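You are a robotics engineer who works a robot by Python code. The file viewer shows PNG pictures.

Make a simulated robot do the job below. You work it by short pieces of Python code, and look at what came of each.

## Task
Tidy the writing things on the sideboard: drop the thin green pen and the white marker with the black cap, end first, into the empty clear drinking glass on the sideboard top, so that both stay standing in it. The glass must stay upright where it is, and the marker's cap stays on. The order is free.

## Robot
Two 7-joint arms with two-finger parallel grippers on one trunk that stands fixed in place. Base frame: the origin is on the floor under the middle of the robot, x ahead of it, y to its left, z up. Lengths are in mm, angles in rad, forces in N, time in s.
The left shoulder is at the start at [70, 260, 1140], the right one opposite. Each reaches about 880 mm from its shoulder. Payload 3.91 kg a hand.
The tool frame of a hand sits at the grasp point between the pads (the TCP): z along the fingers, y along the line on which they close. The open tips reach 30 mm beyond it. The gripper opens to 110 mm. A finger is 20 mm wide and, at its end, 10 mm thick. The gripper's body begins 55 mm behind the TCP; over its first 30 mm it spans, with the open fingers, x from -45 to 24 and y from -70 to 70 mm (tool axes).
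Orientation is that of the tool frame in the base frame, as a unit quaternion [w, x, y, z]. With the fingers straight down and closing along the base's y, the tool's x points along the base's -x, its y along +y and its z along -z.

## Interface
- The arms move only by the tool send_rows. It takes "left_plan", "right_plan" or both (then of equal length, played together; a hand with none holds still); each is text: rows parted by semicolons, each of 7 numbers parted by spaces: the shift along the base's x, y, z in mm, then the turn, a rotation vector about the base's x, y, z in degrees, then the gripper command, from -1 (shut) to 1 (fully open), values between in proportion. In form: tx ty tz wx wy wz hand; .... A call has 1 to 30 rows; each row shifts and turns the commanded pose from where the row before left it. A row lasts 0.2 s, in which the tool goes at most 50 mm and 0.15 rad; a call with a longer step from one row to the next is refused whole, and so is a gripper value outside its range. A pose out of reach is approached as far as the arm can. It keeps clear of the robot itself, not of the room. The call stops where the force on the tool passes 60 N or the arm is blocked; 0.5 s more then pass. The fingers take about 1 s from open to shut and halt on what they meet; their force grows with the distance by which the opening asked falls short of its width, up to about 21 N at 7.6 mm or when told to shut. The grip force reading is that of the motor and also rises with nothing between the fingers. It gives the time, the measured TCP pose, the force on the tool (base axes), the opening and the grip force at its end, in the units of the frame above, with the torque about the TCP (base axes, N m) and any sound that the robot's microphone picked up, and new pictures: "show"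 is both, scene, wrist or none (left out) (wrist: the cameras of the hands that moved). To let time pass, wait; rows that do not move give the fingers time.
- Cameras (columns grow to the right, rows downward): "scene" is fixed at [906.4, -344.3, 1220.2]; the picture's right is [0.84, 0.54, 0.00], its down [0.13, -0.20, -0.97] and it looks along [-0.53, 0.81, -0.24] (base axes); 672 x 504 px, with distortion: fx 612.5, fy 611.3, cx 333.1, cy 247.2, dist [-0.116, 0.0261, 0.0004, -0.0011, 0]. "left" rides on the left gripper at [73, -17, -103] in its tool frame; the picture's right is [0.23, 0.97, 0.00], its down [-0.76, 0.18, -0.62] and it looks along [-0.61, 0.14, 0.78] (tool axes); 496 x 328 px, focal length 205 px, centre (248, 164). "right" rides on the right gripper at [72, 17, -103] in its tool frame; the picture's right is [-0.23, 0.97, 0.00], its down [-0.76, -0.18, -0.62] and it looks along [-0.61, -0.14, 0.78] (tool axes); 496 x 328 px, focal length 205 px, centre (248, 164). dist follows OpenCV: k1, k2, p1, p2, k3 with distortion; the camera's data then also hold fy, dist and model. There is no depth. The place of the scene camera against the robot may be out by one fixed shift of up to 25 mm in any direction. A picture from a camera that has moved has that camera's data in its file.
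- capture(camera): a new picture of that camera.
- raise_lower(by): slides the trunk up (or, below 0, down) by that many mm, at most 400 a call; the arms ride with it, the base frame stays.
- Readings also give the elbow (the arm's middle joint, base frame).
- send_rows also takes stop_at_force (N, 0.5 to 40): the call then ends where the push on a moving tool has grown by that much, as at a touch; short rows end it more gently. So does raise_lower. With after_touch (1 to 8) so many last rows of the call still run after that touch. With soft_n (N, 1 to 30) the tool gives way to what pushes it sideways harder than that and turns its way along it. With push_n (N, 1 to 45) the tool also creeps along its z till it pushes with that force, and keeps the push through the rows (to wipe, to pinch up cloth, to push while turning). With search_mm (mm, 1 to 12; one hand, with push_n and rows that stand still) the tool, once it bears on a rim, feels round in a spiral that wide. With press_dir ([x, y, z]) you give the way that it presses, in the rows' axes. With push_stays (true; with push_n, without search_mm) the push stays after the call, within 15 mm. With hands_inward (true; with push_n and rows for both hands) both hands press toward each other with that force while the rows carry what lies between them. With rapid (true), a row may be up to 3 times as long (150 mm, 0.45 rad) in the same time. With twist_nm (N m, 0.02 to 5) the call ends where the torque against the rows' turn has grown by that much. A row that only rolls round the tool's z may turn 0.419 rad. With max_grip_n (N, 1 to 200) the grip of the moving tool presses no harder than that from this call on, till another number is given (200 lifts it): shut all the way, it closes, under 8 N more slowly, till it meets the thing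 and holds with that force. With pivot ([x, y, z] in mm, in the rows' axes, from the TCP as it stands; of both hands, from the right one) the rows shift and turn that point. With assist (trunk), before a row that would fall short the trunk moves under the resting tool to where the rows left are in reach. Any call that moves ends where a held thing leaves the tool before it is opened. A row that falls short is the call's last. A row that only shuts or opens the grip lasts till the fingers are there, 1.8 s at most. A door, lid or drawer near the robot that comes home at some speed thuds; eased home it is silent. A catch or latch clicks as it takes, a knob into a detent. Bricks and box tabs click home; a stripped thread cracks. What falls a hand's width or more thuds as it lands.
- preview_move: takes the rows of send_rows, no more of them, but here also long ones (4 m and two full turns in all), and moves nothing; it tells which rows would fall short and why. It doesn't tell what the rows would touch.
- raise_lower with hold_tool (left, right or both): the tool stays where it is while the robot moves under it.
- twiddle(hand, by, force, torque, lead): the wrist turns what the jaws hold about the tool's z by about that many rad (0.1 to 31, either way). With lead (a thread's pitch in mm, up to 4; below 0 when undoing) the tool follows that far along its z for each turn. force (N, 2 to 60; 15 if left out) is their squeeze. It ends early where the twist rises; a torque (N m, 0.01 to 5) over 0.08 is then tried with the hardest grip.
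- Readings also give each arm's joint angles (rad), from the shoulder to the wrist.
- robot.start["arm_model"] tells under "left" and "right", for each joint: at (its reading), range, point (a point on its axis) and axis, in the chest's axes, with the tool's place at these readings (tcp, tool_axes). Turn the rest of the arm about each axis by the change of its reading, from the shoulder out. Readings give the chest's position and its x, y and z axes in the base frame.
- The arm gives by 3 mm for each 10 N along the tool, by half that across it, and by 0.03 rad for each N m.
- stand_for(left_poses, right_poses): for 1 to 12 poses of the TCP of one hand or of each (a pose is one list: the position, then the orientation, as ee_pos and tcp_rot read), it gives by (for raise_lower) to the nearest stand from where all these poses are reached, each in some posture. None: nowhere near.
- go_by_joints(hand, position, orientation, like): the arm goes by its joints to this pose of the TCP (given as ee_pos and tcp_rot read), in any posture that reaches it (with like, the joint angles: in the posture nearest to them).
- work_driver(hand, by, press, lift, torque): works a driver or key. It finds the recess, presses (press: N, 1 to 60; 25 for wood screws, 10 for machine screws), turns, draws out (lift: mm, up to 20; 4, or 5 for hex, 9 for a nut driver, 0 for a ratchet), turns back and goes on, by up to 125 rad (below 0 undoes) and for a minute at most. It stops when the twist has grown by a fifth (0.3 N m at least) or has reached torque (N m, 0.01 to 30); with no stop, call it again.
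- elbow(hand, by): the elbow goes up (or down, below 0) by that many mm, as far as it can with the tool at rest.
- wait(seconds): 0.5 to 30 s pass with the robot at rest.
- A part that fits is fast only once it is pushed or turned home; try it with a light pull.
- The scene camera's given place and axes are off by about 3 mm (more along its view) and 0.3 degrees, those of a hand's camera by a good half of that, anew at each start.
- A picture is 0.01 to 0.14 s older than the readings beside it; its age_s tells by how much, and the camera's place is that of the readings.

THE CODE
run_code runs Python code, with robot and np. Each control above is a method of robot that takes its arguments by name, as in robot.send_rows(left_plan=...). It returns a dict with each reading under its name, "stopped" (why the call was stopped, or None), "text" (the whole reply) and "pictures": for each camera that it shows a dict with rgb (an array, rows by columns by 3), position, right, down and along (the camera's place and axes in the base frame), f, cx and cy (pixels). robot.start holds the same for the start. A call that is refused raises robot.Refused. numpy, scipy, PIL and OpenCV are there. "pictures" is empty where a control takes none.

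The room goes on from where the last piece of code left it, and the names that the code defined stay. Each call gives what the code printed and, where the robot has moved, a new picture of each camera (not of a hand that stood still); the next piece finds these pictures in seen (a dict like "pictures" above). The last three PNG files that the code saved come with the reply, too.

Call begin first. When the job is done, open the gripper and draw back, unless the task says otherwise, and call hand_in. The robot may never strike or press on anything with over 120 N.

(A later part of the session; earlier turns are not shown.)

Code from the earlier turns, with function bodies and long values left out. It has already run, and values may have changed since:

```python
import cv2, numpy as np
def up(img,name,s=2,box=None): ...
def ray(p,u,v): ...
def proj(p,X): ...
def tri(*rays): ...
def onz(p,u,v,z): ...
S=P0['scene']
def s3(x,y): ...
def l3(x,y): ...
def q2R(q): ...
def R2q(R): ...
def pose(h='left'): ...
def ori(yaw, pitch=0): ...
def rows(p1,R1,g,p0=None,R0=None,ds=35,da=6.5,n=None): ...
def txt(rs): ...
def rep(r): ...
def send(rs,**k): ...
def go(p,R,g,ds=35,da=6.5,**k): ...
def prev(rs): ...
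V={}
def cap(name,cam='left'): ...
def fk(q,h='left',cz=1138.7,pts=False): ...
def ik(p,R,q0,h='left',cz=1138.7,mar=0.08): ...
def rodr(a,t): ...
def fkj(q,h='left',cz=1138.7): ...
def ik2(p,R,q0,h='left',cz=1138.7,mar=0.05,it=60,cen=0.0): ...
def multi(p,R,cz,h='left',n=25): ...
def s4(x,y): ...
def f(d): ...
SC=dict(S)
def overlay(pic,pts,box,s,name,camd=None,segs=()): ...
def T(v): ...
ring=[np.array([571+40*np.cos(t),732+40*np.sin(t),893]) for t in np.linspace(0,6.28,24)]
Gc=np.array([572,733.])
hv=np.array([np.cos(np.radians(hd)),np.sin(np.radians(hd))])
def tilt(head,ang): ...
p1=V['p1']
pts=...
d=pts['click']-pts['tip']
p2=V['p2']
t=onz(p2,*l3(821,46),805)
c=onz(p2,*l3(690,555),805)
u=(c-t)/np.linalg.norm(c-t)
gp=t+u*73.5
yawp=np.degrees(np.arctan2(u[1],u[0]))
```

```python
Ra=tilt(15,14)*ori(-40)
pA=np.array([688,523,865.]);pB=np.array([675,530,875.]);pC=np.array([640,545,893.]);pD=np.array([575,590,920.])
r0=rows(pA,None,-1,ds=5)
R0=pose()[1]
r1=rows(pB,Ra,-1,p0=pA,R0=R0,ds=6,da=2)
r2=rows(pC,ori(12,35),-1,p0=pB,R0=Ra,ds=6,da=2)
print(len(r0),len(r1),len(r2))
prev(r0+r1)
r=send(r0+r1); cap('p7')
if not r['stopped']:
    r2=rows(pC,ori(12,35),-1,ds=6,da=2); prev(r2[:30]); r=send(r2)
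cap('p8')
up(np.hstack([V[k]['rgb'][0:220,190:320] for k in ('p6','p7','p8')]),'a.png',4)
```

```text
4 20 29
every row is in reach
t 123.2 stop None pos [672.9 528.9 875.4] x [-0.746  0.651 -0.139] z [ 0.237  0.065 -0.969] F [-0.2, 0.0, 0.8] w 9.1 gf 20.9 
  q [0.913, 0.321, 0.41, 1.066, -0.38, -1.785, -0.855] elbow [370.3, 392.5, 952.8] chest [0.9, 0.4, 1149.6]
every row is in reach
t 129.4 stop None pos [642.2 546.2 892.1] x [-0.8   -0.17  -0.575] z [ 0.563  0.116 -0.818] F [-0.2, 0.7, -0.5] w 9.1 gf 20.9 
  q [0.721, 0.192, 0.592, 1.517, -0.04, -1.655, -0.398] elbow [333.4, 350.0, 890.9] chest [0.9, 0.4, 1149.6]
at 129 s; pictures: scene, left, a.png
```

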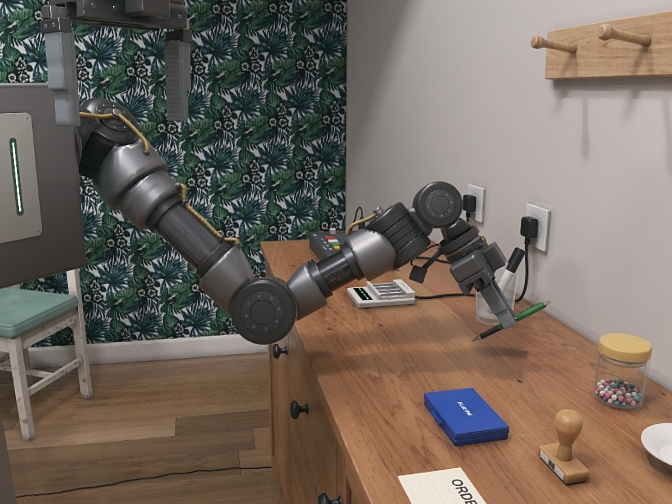

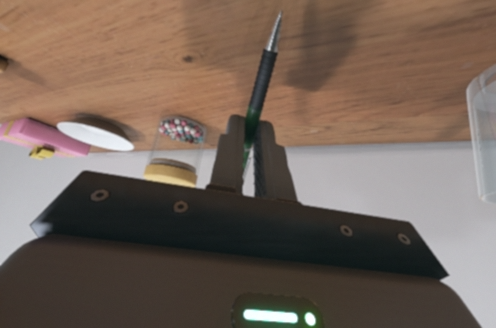

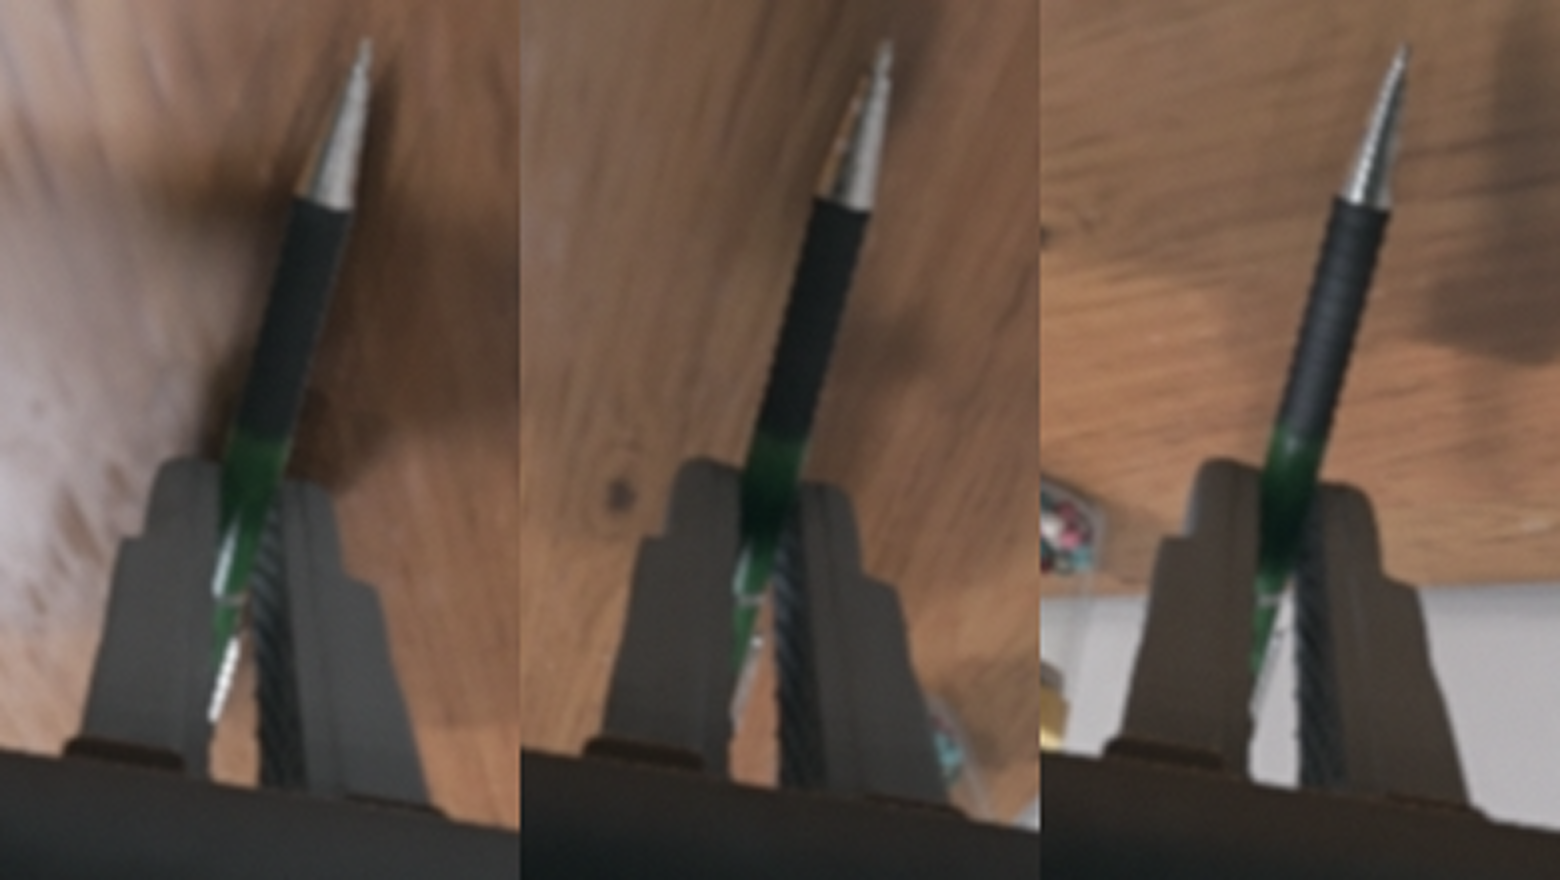

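```python
rep(robot.raise_lower(by=30))
rep(robot.raise_lower(by=95,hold_tool='left'))
rs=rows([575,590,925],ori(32,76),-1,ds=6,da=2); print(len(rs)); prev(rs)
```

```text
t 130.5 stop None pos [642.9 546.3 921.7] x [-0.801 -0.167 -0.575] z [ 0.563  0.118 -0.818] F [0.1, -0.2, 0.0] w 9.1 gf 20.6 
  q [0.721, 0.192, 0.59, 1.518, -0.04, -1.656, -0.396] elbow [333.2, 350.0, 919.6] chest [1.6, 0.9, 1178.0]
t 132.7 stop None pos [643.1 546.1 921.4] x [-0.801 -0.167 -0.575] z [ 0.563  0.118 -0.818] F [0.5, 0.2, -0.4] w 9.1 gf 21.6 
  q [0.625, 0.143, 0.66, 1.393, -0.045, -1.426, -0.449] elbow [306.8, 333.2, 983.6] chest [-0.8, -0.1, 1273.0]
23
every row is in reach
at 133 s; pictures: scene, right, left
```

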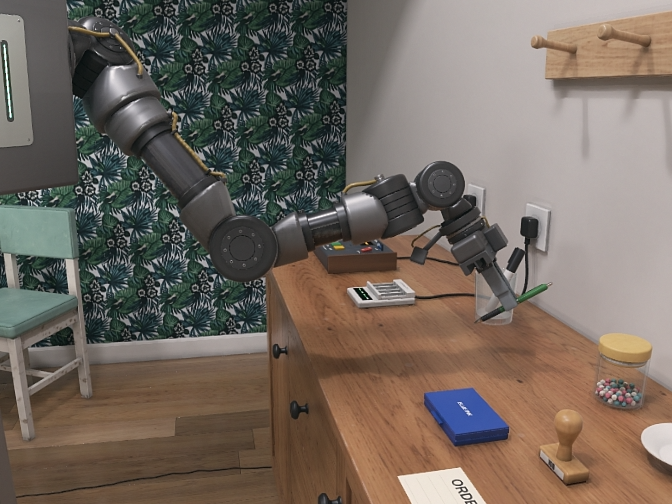

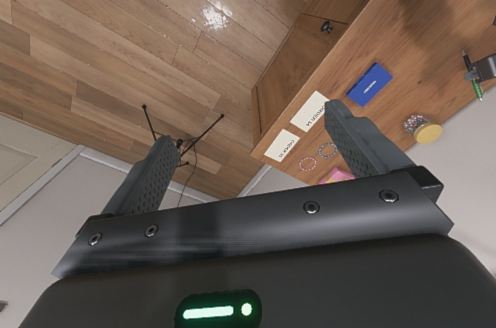

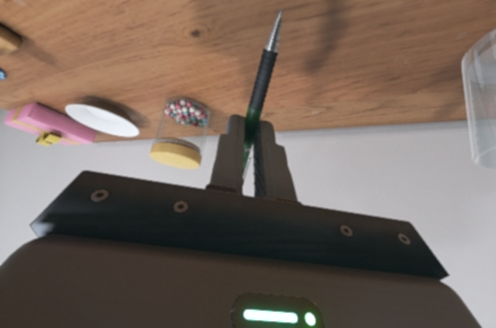

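```python
r=send(rows([520,630,925],ori(40,76),-1,ds=6,da=2))
p9=cap('p9'); sc=cap('tmp','scene')
overlay(p9,ring,np.array([150,0,420,200]),5,'b.png')
overlay(sc,ring,np.array([410,205,550,335]),6,'a.png',SC,[(T([72,0,25]),T([-74,0,25]))])
```

```text
t 138.2 stop None pos [518.7 631.8 924.6] x [-0.184 -0.156 -0.97 ] z [ 0.744  0.624 -0.241] F [-0.3, 0.8, 0.2] w 9.1 gf 21.3 
  q [0.379, -0.103, 1.096, 1.707, -0.274, -0.576, -0.314] elbow [223.9, 248.6, 923.9] chest [-0.2, -0.7, 1273.7]
at 138 s; pictures: scene, left, b.png, a.png
```

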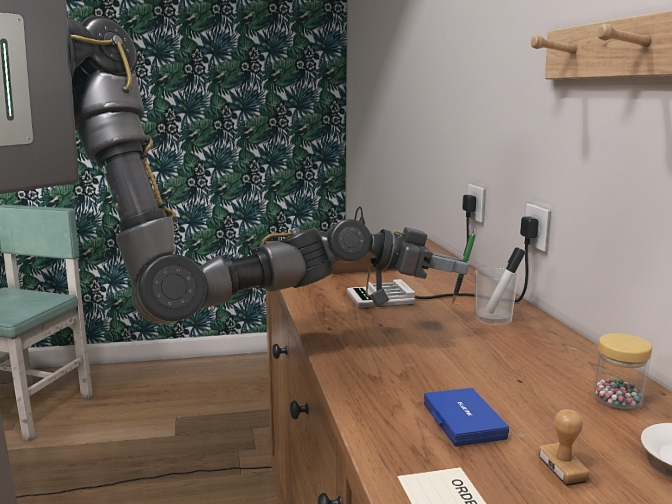

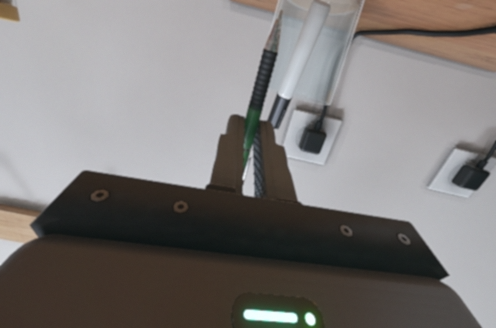

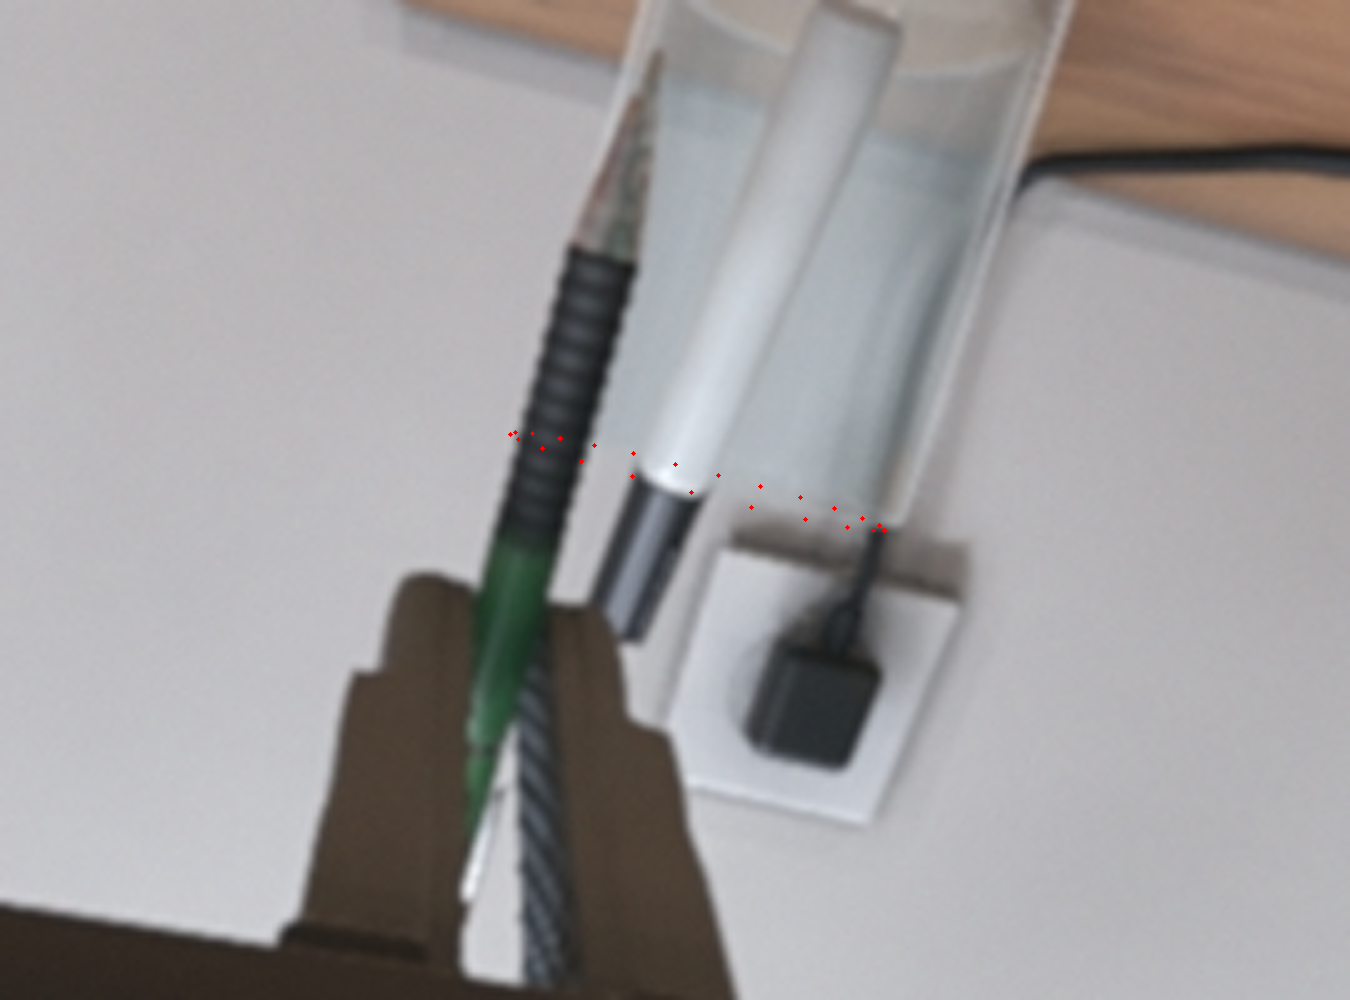

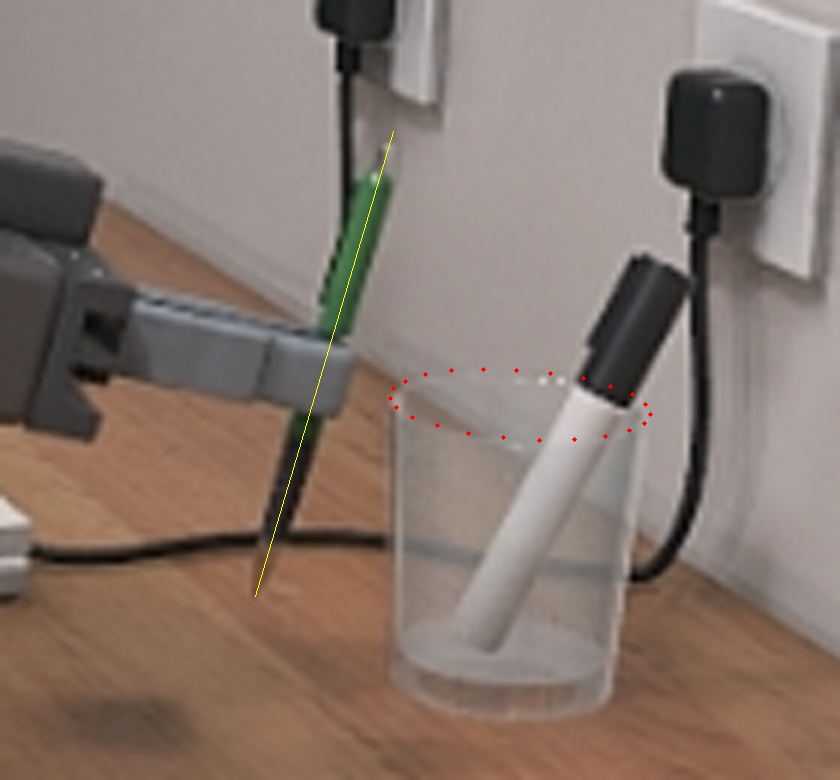

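```python
def b5(x,y): return (150+(x+.5)/5-.5,(y+.5)/5-.5)
def a6(x,y): return (410+(x+.5)/6-.5,205+(y+.5)/6-.5)
lv=np.array([-hv[1],hv[0]])
for nm,h,s_ in [('bottom',(858,14),(478,638)),('junction',(673,482),(604,393)),('top',(612,630),(664,268))]:
    X,e=tri(ray(p9,*b5(*h)),ray(SC,*a6(*s_))); print(nm,X,e,'along',((X[:2]-Gc)@hv).round(1),'lat',((X[:2]-Gc)@lv).round(1))
Rrel=ori(40,76)
xy=Gc+4*hv+18*lv-Rrel.apply([0,0,25])[:2]; print(xy)
r1=rows([522,640,990],Rrel,-1,ds=7)
r2=rows([xy[0],xy[1],990],Rrel,-1,p0=np.array([522,640,990.]),R0=Rrel,ds=7)
prev(r1+r2); r=send(r1+r2)
print('tip',T([72,0,25]))
sc=cap('tmp','scene')
overlay(sc,ring,np.array([410,175,550,335]),6,'a.png',SC,[(T([72,0,25]),T([-74,0,25]))])
```

```text
bottom [563.6 729.7 813.6] [1.0, 1.0] along -8.6 lat 2.9
junction [591.5 752.7 895.6] [1.0, 1.0] along 27.6 lat 2.6
top [604.6 762.3 936.3] [1.4, 1.4] along 43.8 lat 1.5
[544.91175957 733.76759865]
every row is in reach
t 143.4 stop None pos [544.5 733.  989.7] x [-0.184 -0.158 -0.97 ] z [ 0.742  0.625 -0.243] F [0.2, -0.3, 0.2] w 9.1 gf 21.2 
  q [0.518, 0.162, 1.105, 1.522, -0.307, -0.689, -0.279] elbow [263.3, 349.4, 960.8] chest [-0.0, -0.7, 1273.6]
tip [549.7839951  737.20611974 913.78301934]
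at 143 s; pictures: scene, left, a.png
```

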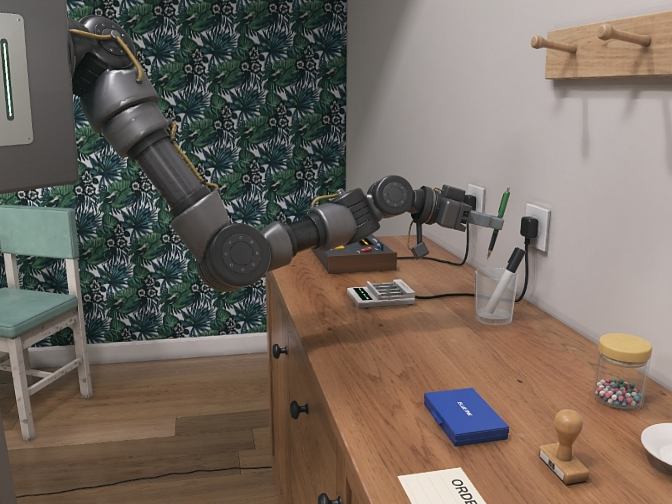

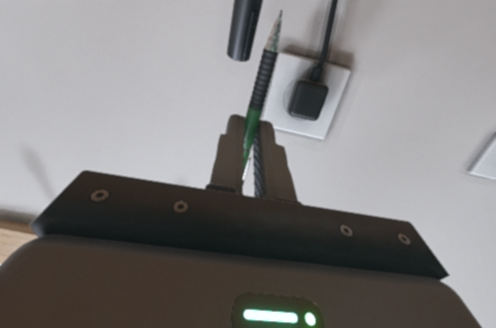

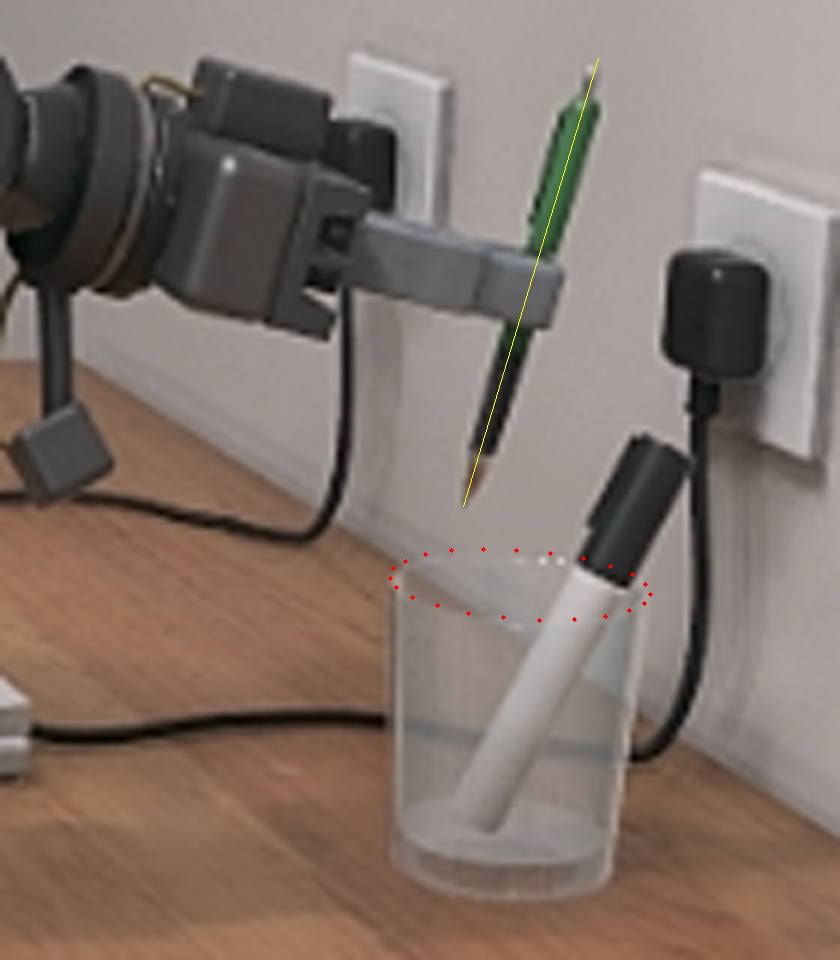

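```python
xy=Gc+4*hv+19.5*lv-Rrel.apply([0,0,25])[:2]
r=go([xy[0],xy[1],942],Rrel,-1,ds=4,stop_at_force=2.5)
p10=cap('p10'); sc=cap('tmp','scene')
up(p10['rgb'],'b.png',5,(130,0,400,200))
up(sc['rgb'],'a.png',6,(410,195,550,335))
```

```text
t 146.2 stop None pos [545.5 735.2 941. ] x [-0.183 -0.157 -0.97 ] z [ 0.74   0.628 -0.241] F [-0.2, 1.0, 0.0] w 9.1 gf 20.9 
  q [0.49, 0.161, 1.136, 1.395, -0.321, -0.548, -0.307] elbow [256.1, 348.0, 956.8] chest [-0.0, -0.8, 1273.9]
at 146 s; pictures: scene, left, b.png, a.png
```

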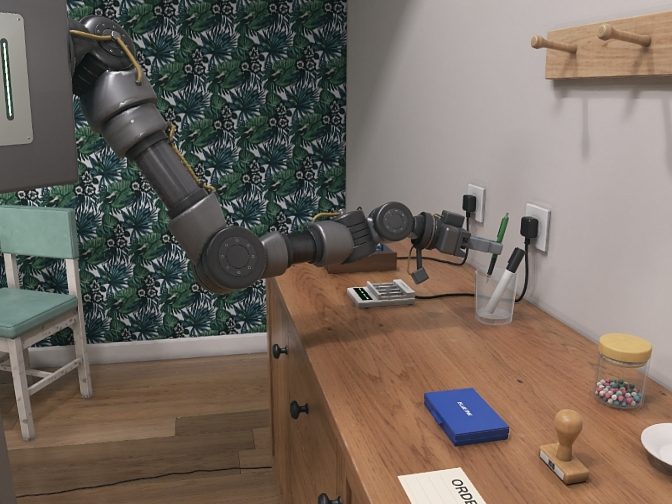

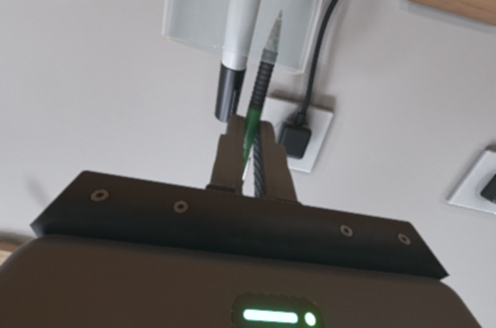

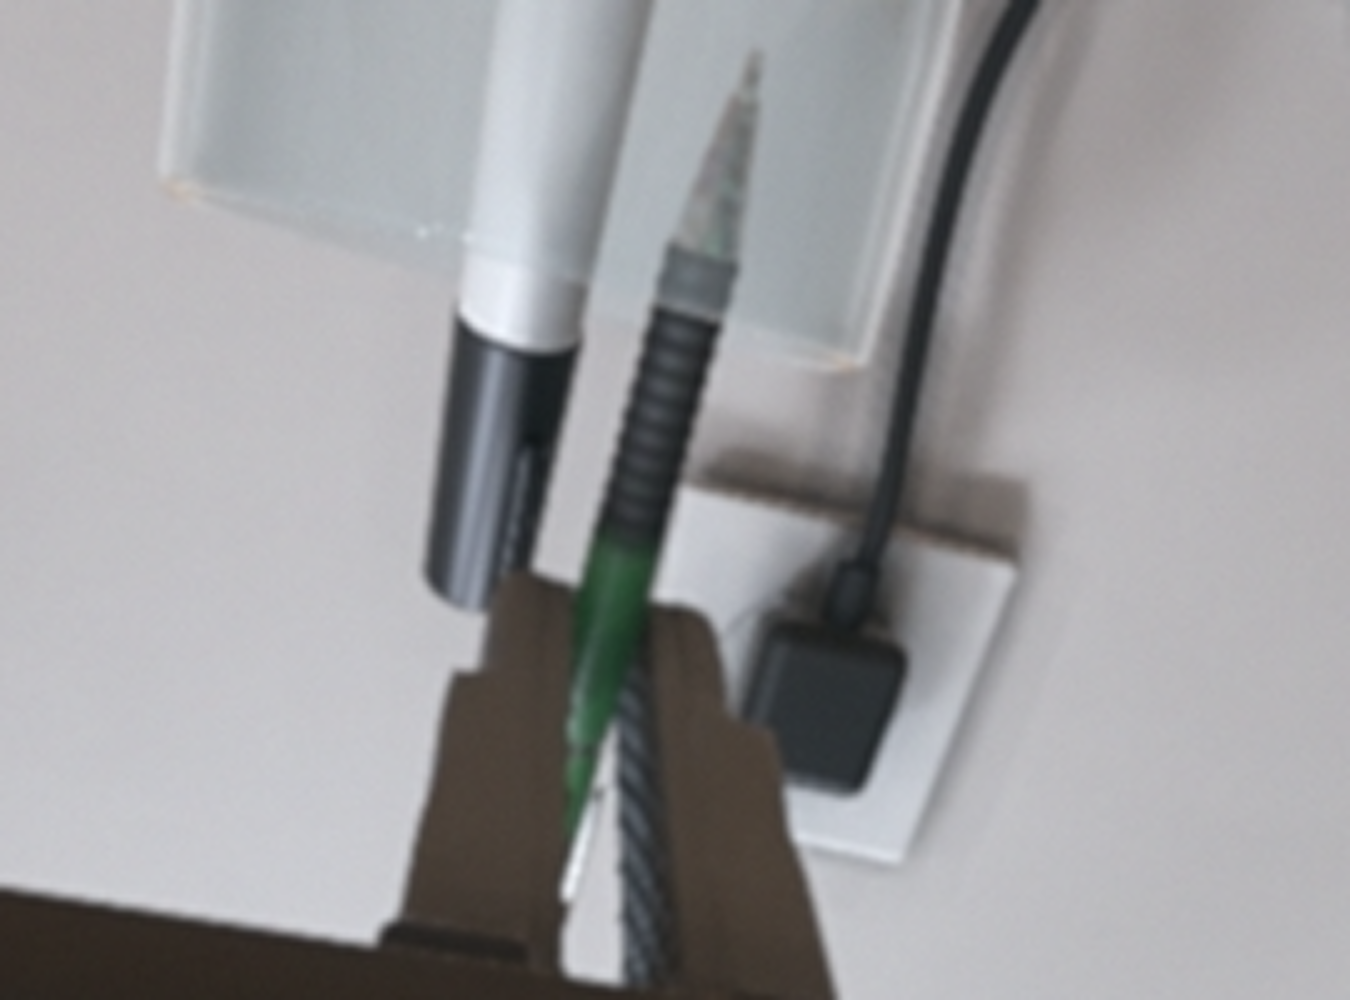

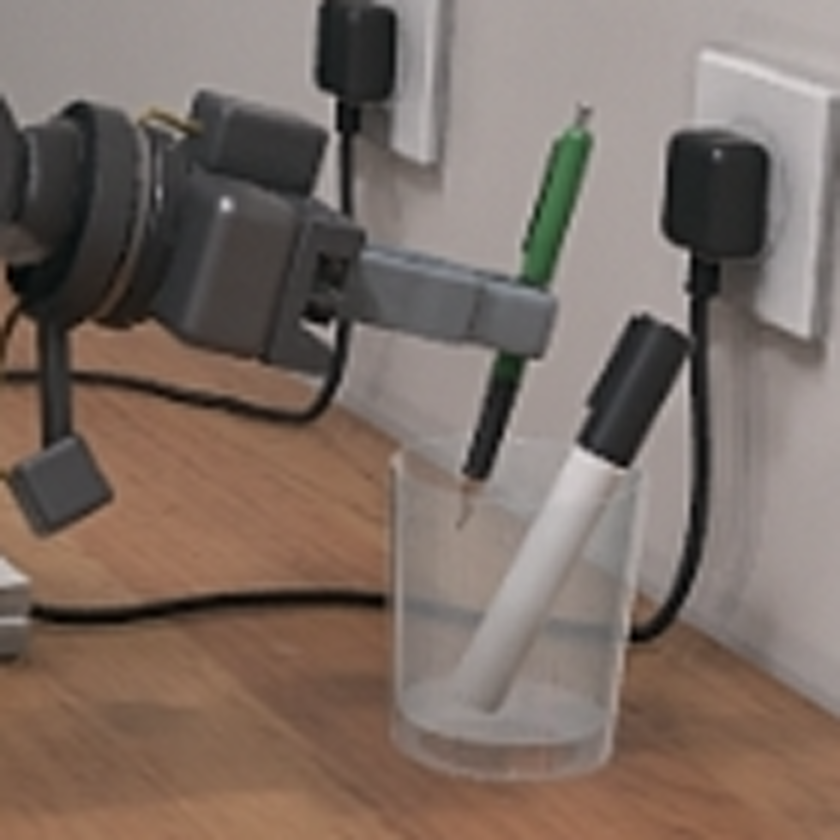

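```python
r=go([xy[0],xy[1],913],Rrel,-1,ds=3,stop_at_force=2.5)
sc=cap('tmp','scene')
up(sc['rgb'],'a.png',6,(410,195,550,335))
```

```text
t 148.6 stop None pos [543.1 736.2 912. ] x [-0.185 -0.156 -0.97 ] z [ 0.747  0.619 -0.243] F [0.0, -0.1, 0.4] w 9.1 gf 21.1 
  q [0.464, 0.171, 1.145, 1.319, -0.34, -0.469, -0.307] elbow [245.7, 353.1, 949.6] chest [-0.0, -0.8, 1273.9]
at 149 s; pictures: scene, left, a.png
```

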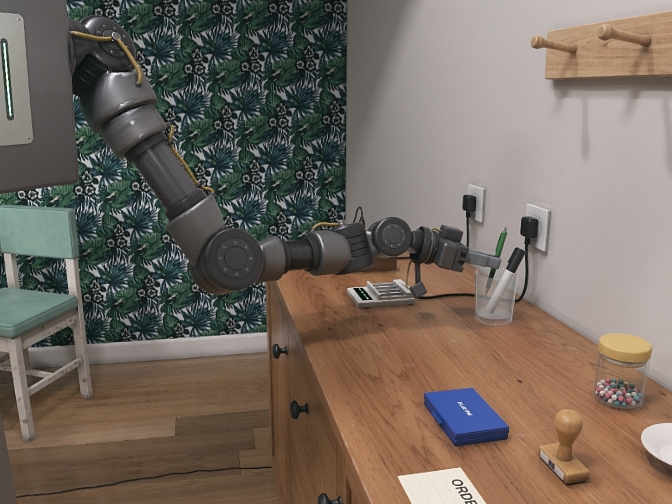

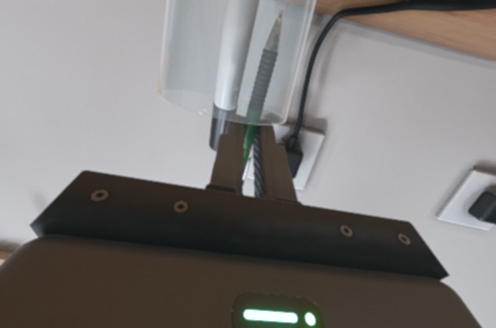

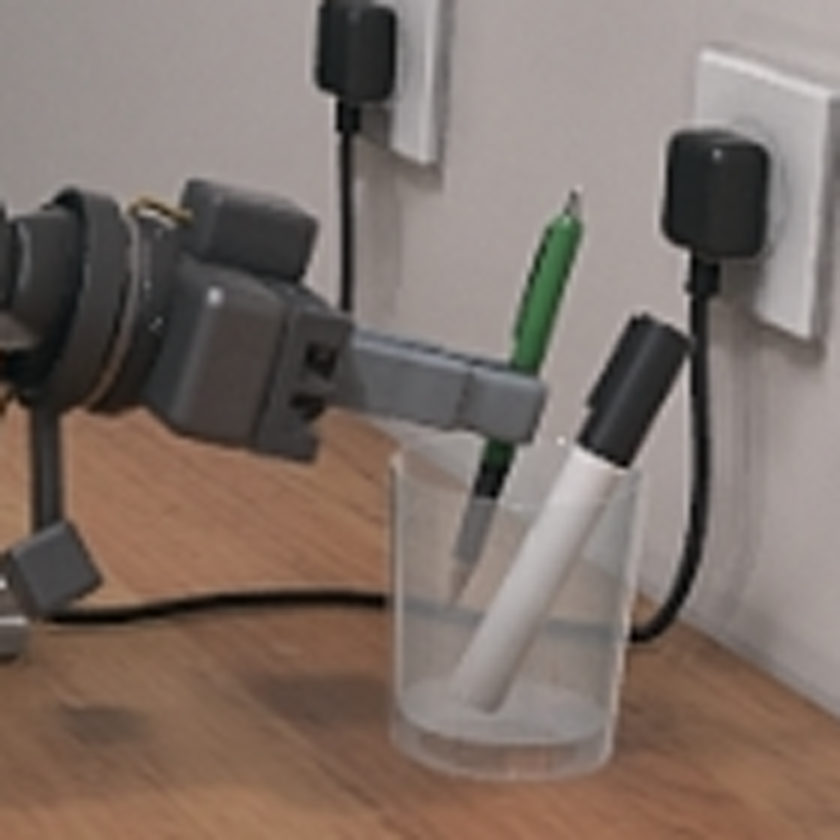

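```python
send([[0,0,0,0,0,0,-0.84],[0,0,0,0,0,0,-0.72],[0,0,0,0,0,0,-0.58],[0,0,0,0,0,0,-0.58],[0,0,0,0,0,0,-0.58]])
rep(robot.wait(seconds=1.5))
sc=cap('tmp','scene')
up(sc['rgb'],'a.png',6,(410,195,550,335))
```

```text
t 150.2 stop None pos [542.7 736.2 911.8] x [-0.185 -0.156 -0.97 ] z [ 0.747  0.619 -0.243] F [0.0, -0.8, 0.8] w 23.5 gf 0.1 
  q [0.464, 0.171, 1.147, 1.319, -0.34, -0.471, -0.305] elbow [245.7, 353.1, 949.6] chest [-0.0, -0.9, 1273.9]
t 151.7 stop None pos [542.7 736.2 911.9] x [-0.185 -0.156 -0.97 ] z [ 0.747  0.619 -0.243] F [-0.2, -0.6, -0.3] w 23.5 gf 0.1 
  q [0.464, 0.171, 1.147, 1.321, -0.34, -0.471, -0.305] elbow [245.7, 353.1, 949.6] chest [-0.0, -0.9, 1273.9]
at 152 s; pictures: scene, left, a.png
```

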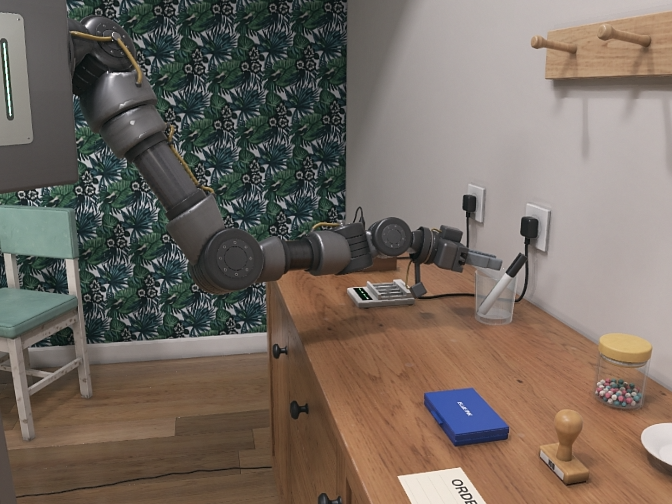

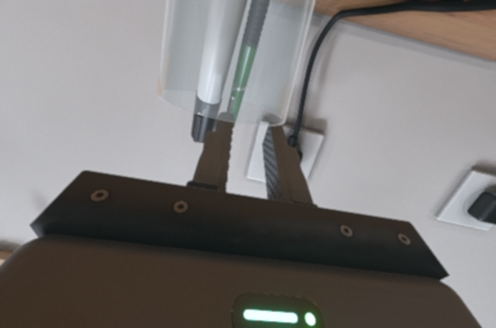

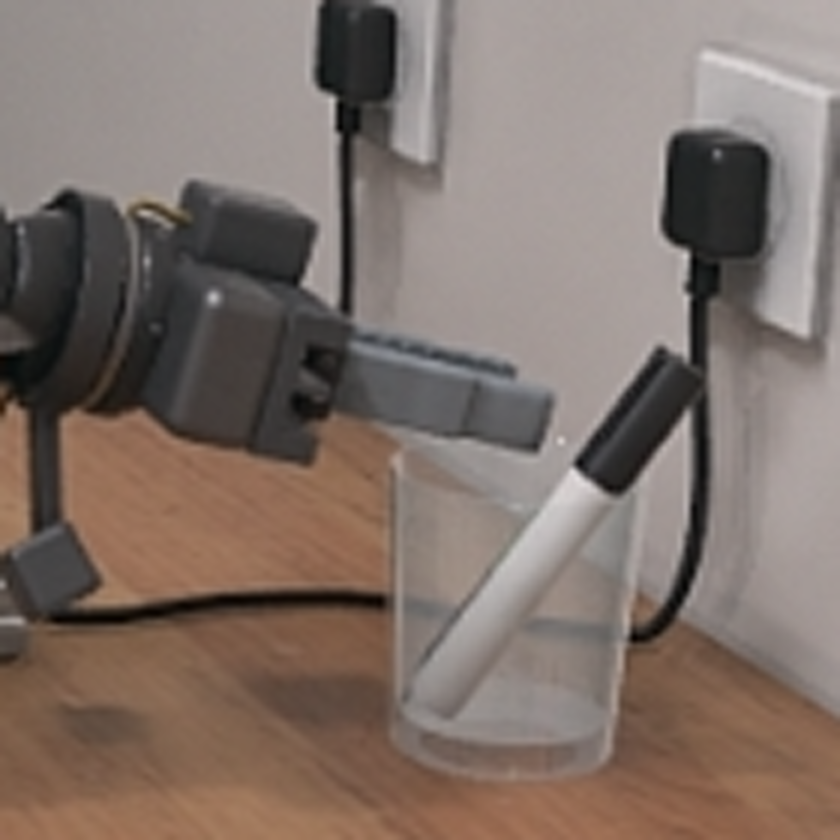

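```python
p,R=pose()
go(p+R.apply([0,0,-70])+[0,0,15],None,-0.58,ds=8)
go([480,660,1010],ori(40,55),-0.58,ds=15,da=4)
go([490,650,1010],ori(42,25),1,ds=15,da=4)
rep(robot.wait(seconds=5))
f1=cap('f1'); sc=cap('f1s','scene')
overlay(f1,ring,np.array([140,0,360,200]),5,'b.png')
up(np.hstack([S['rgb'][225:335,440:550],sc['rgb'][225:335,440:550]]),'a.png',6)
d=np.abs(sc['rgb'].astype(int)-S['rgb'].astype(int)).max(2)
up(np.clip(d*3,0,255).astype(np.uint8),'c.png',2,(250,170,672,504))
```

```text
t 154.2 stop None pos [491.4 693.4 946.3] x [-0.186 -0.158 -0.97 ] z [ 0.748  0.617 -0.244] F [0.4, 0.8, 0.1] w 23.5 gf 0.0 
  q [0.38, 0.044, 1.196, 1.672, -0.445, -0.649, -0.188] elbow [219.6, 303.3, 931.1] chest [-0.1, -1.0, 1273.9]
t 156.0 stop None pos [ 479.5  658.5 1010.6] x [-0.435 -0.364 -0.823] z [ 0.631  0.529 -0.567] F [-1.0, 0.8, -0.2] w 23.5 gf 0.1 
  q [0.428, 0.126, 0.972, 1.939, -0.199, -1.36, -0.183] elbow [238.7, 333.5, 943.6] chest [0.1, -1.1, 1273.5]
t 160.1 stop None pos [ 490.5  649.9 1007.4] x [-0.678 -0.606 -0.417] z [ 0.309  0.281 -0.909] F [0.1, 1.0, -0.4] w 110.0 gf 0.0 
  q [1.468, 0.141, 1.482, 1.56, 1.405, -0.452, -2.468] elbow [437.4, 344.5, 1235.5] chest [-0.1, 0.2, 1270.7]
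t 165.1 stop None pos [ 490.5  650.  1007.5] x [-0.678 -0.606 -0.417] z [ 0.309  0.281 -0.909] F [1.0, 0.7, 0.1] w 110.0 gf 0.0 
  q [1.466, 0.141, 1.482, 1.559, 1.405, -0.452, -2.466] elbow [437.4, 344.5, 1235.5] chest [-0.1, 0.1, 1270.9]
at 165 s; pictures: scene, left, b.png, a.png, c.png
```

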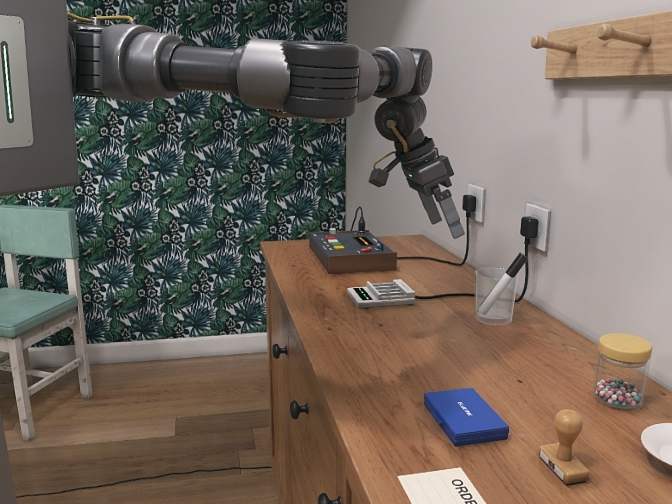

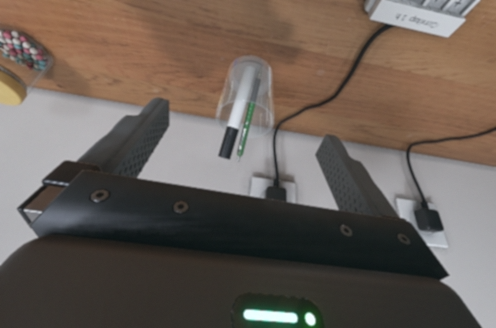

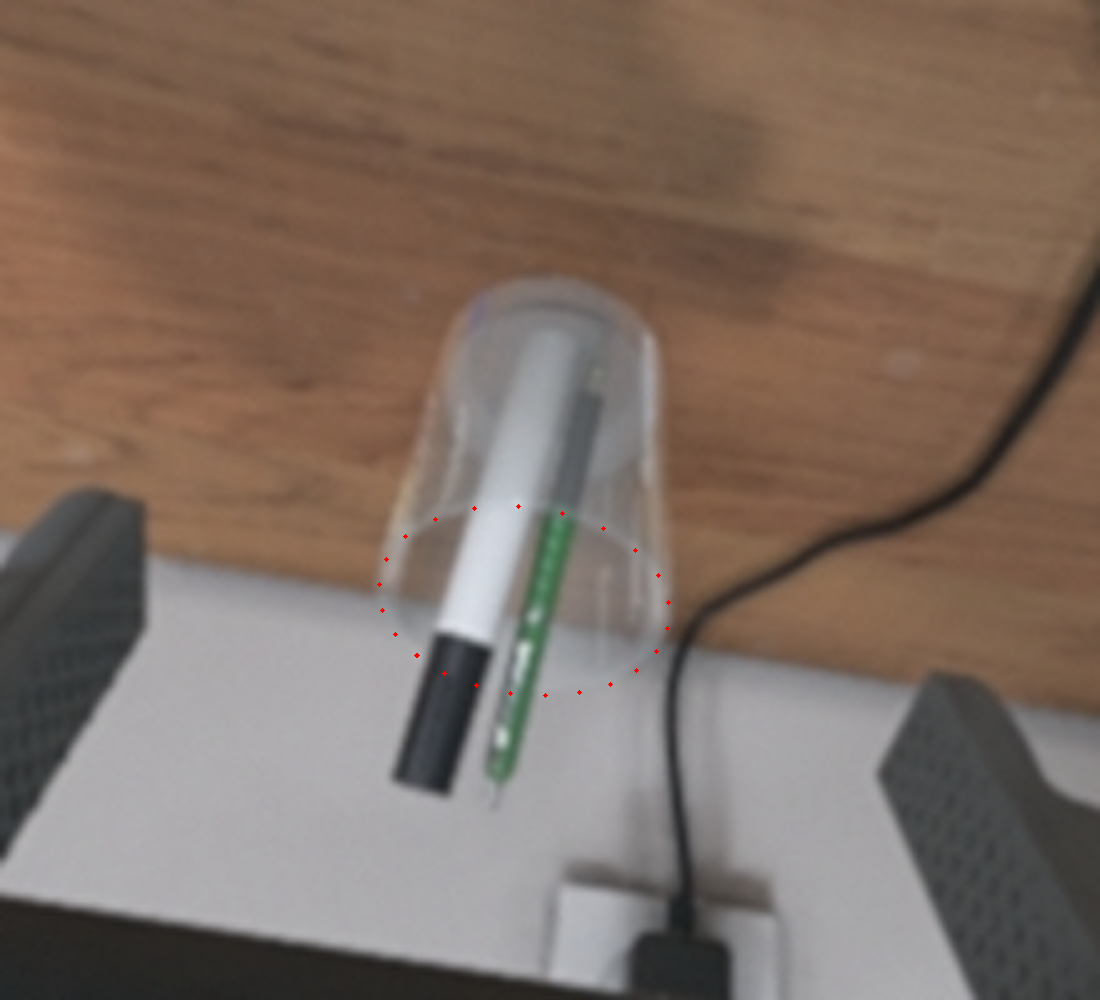

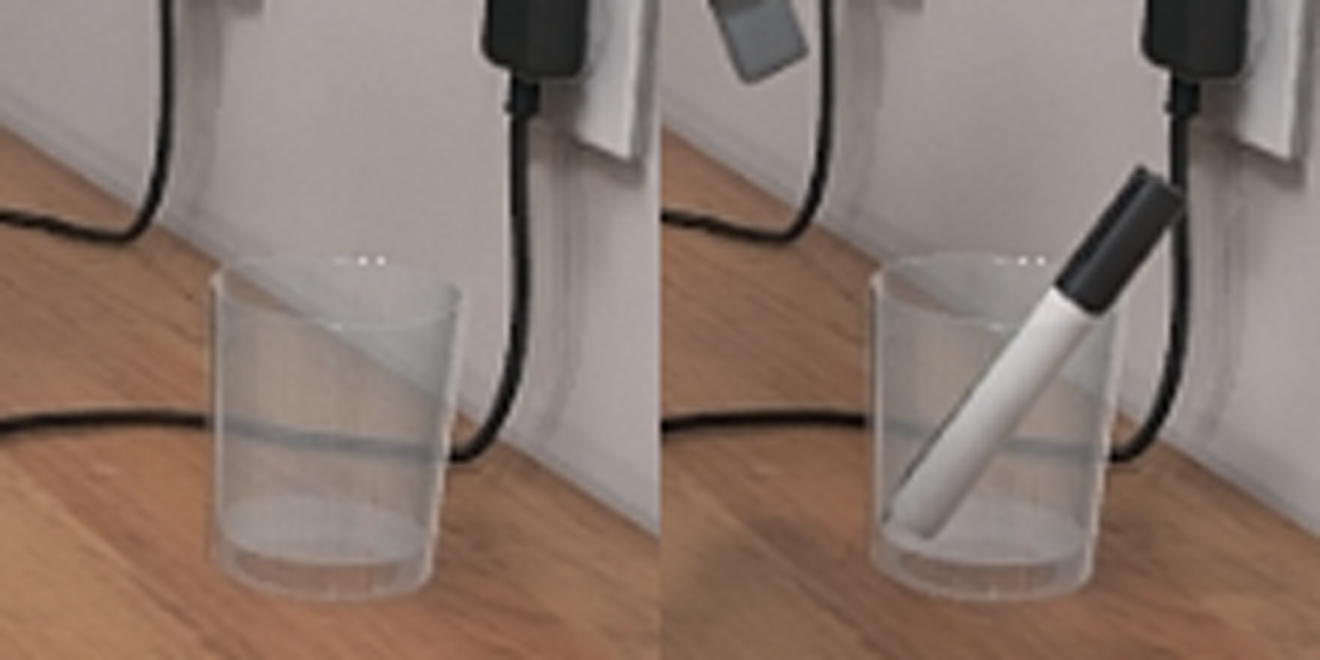

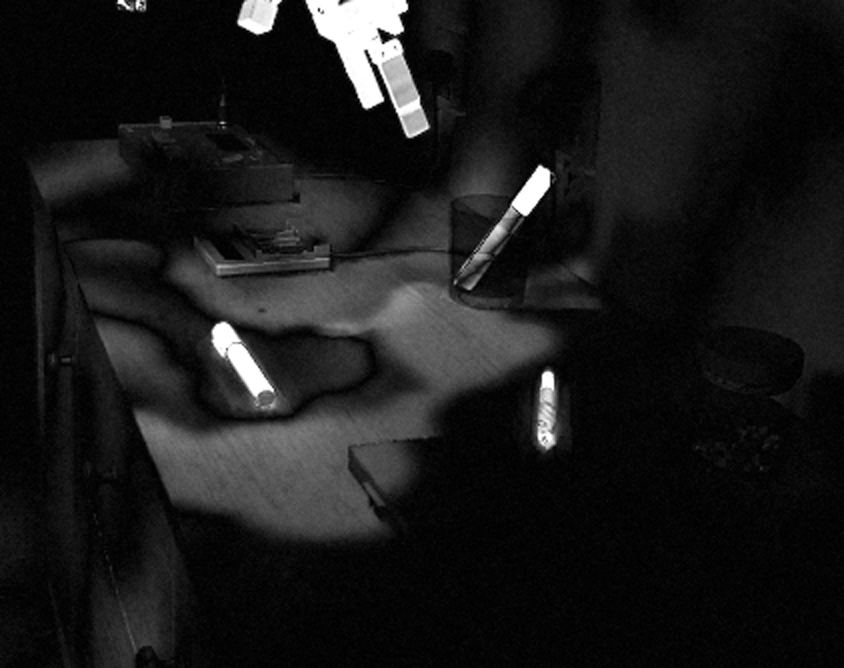

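```python
rs=rows([450,590,1080],None,1,ds=20); prev(rs); send(rs)
rep(robot.wait(seconds=3))
```

```text
every row is in reach
t 166.7 stop None pos [ 449.3  590.  1080.9] x [-0.677 -0.604 -0.421] z [ 0.313  0.282 -0.907] F [0.3, -0.2, -0.5] w 110.0 gf 0.0 
  q [1.817, 0.012, 1.655, 1.963, 1.258, -0.218, -2.824] elbow [439.5, 296.6, 1364.0] chest [0.7, 0.1, 1273.5]
t 169.7 stop None pos [ 449.2  590.1 1080.9] x [-0.676 -0.605 -0.421] z [ 0.312  0.283 -0.907] F [0.3, 0.0, 0.3] w 110.0 gf 0.0 
  q [1.817, 0.014, 1.653, 1.963, 1.26, -0.216, -2.822] elbow [439.5, 296.6, 1364.0] chest [0.7, 0.3, 1273.5]
at 170 s; pictures: scene, left
```

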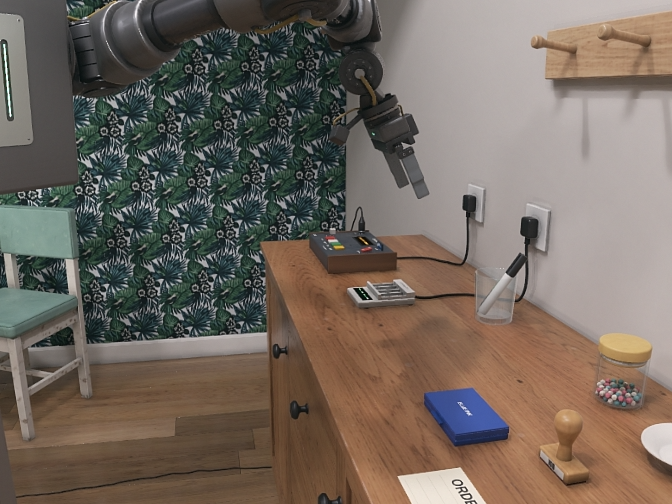

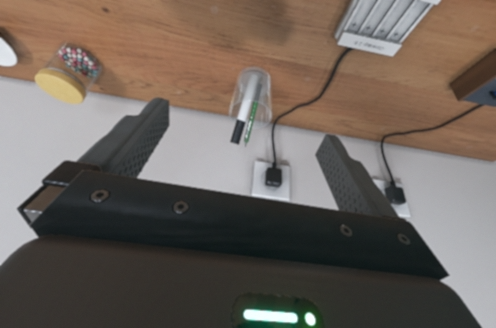

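Request:
hand_in()

```text
Handed in.
```

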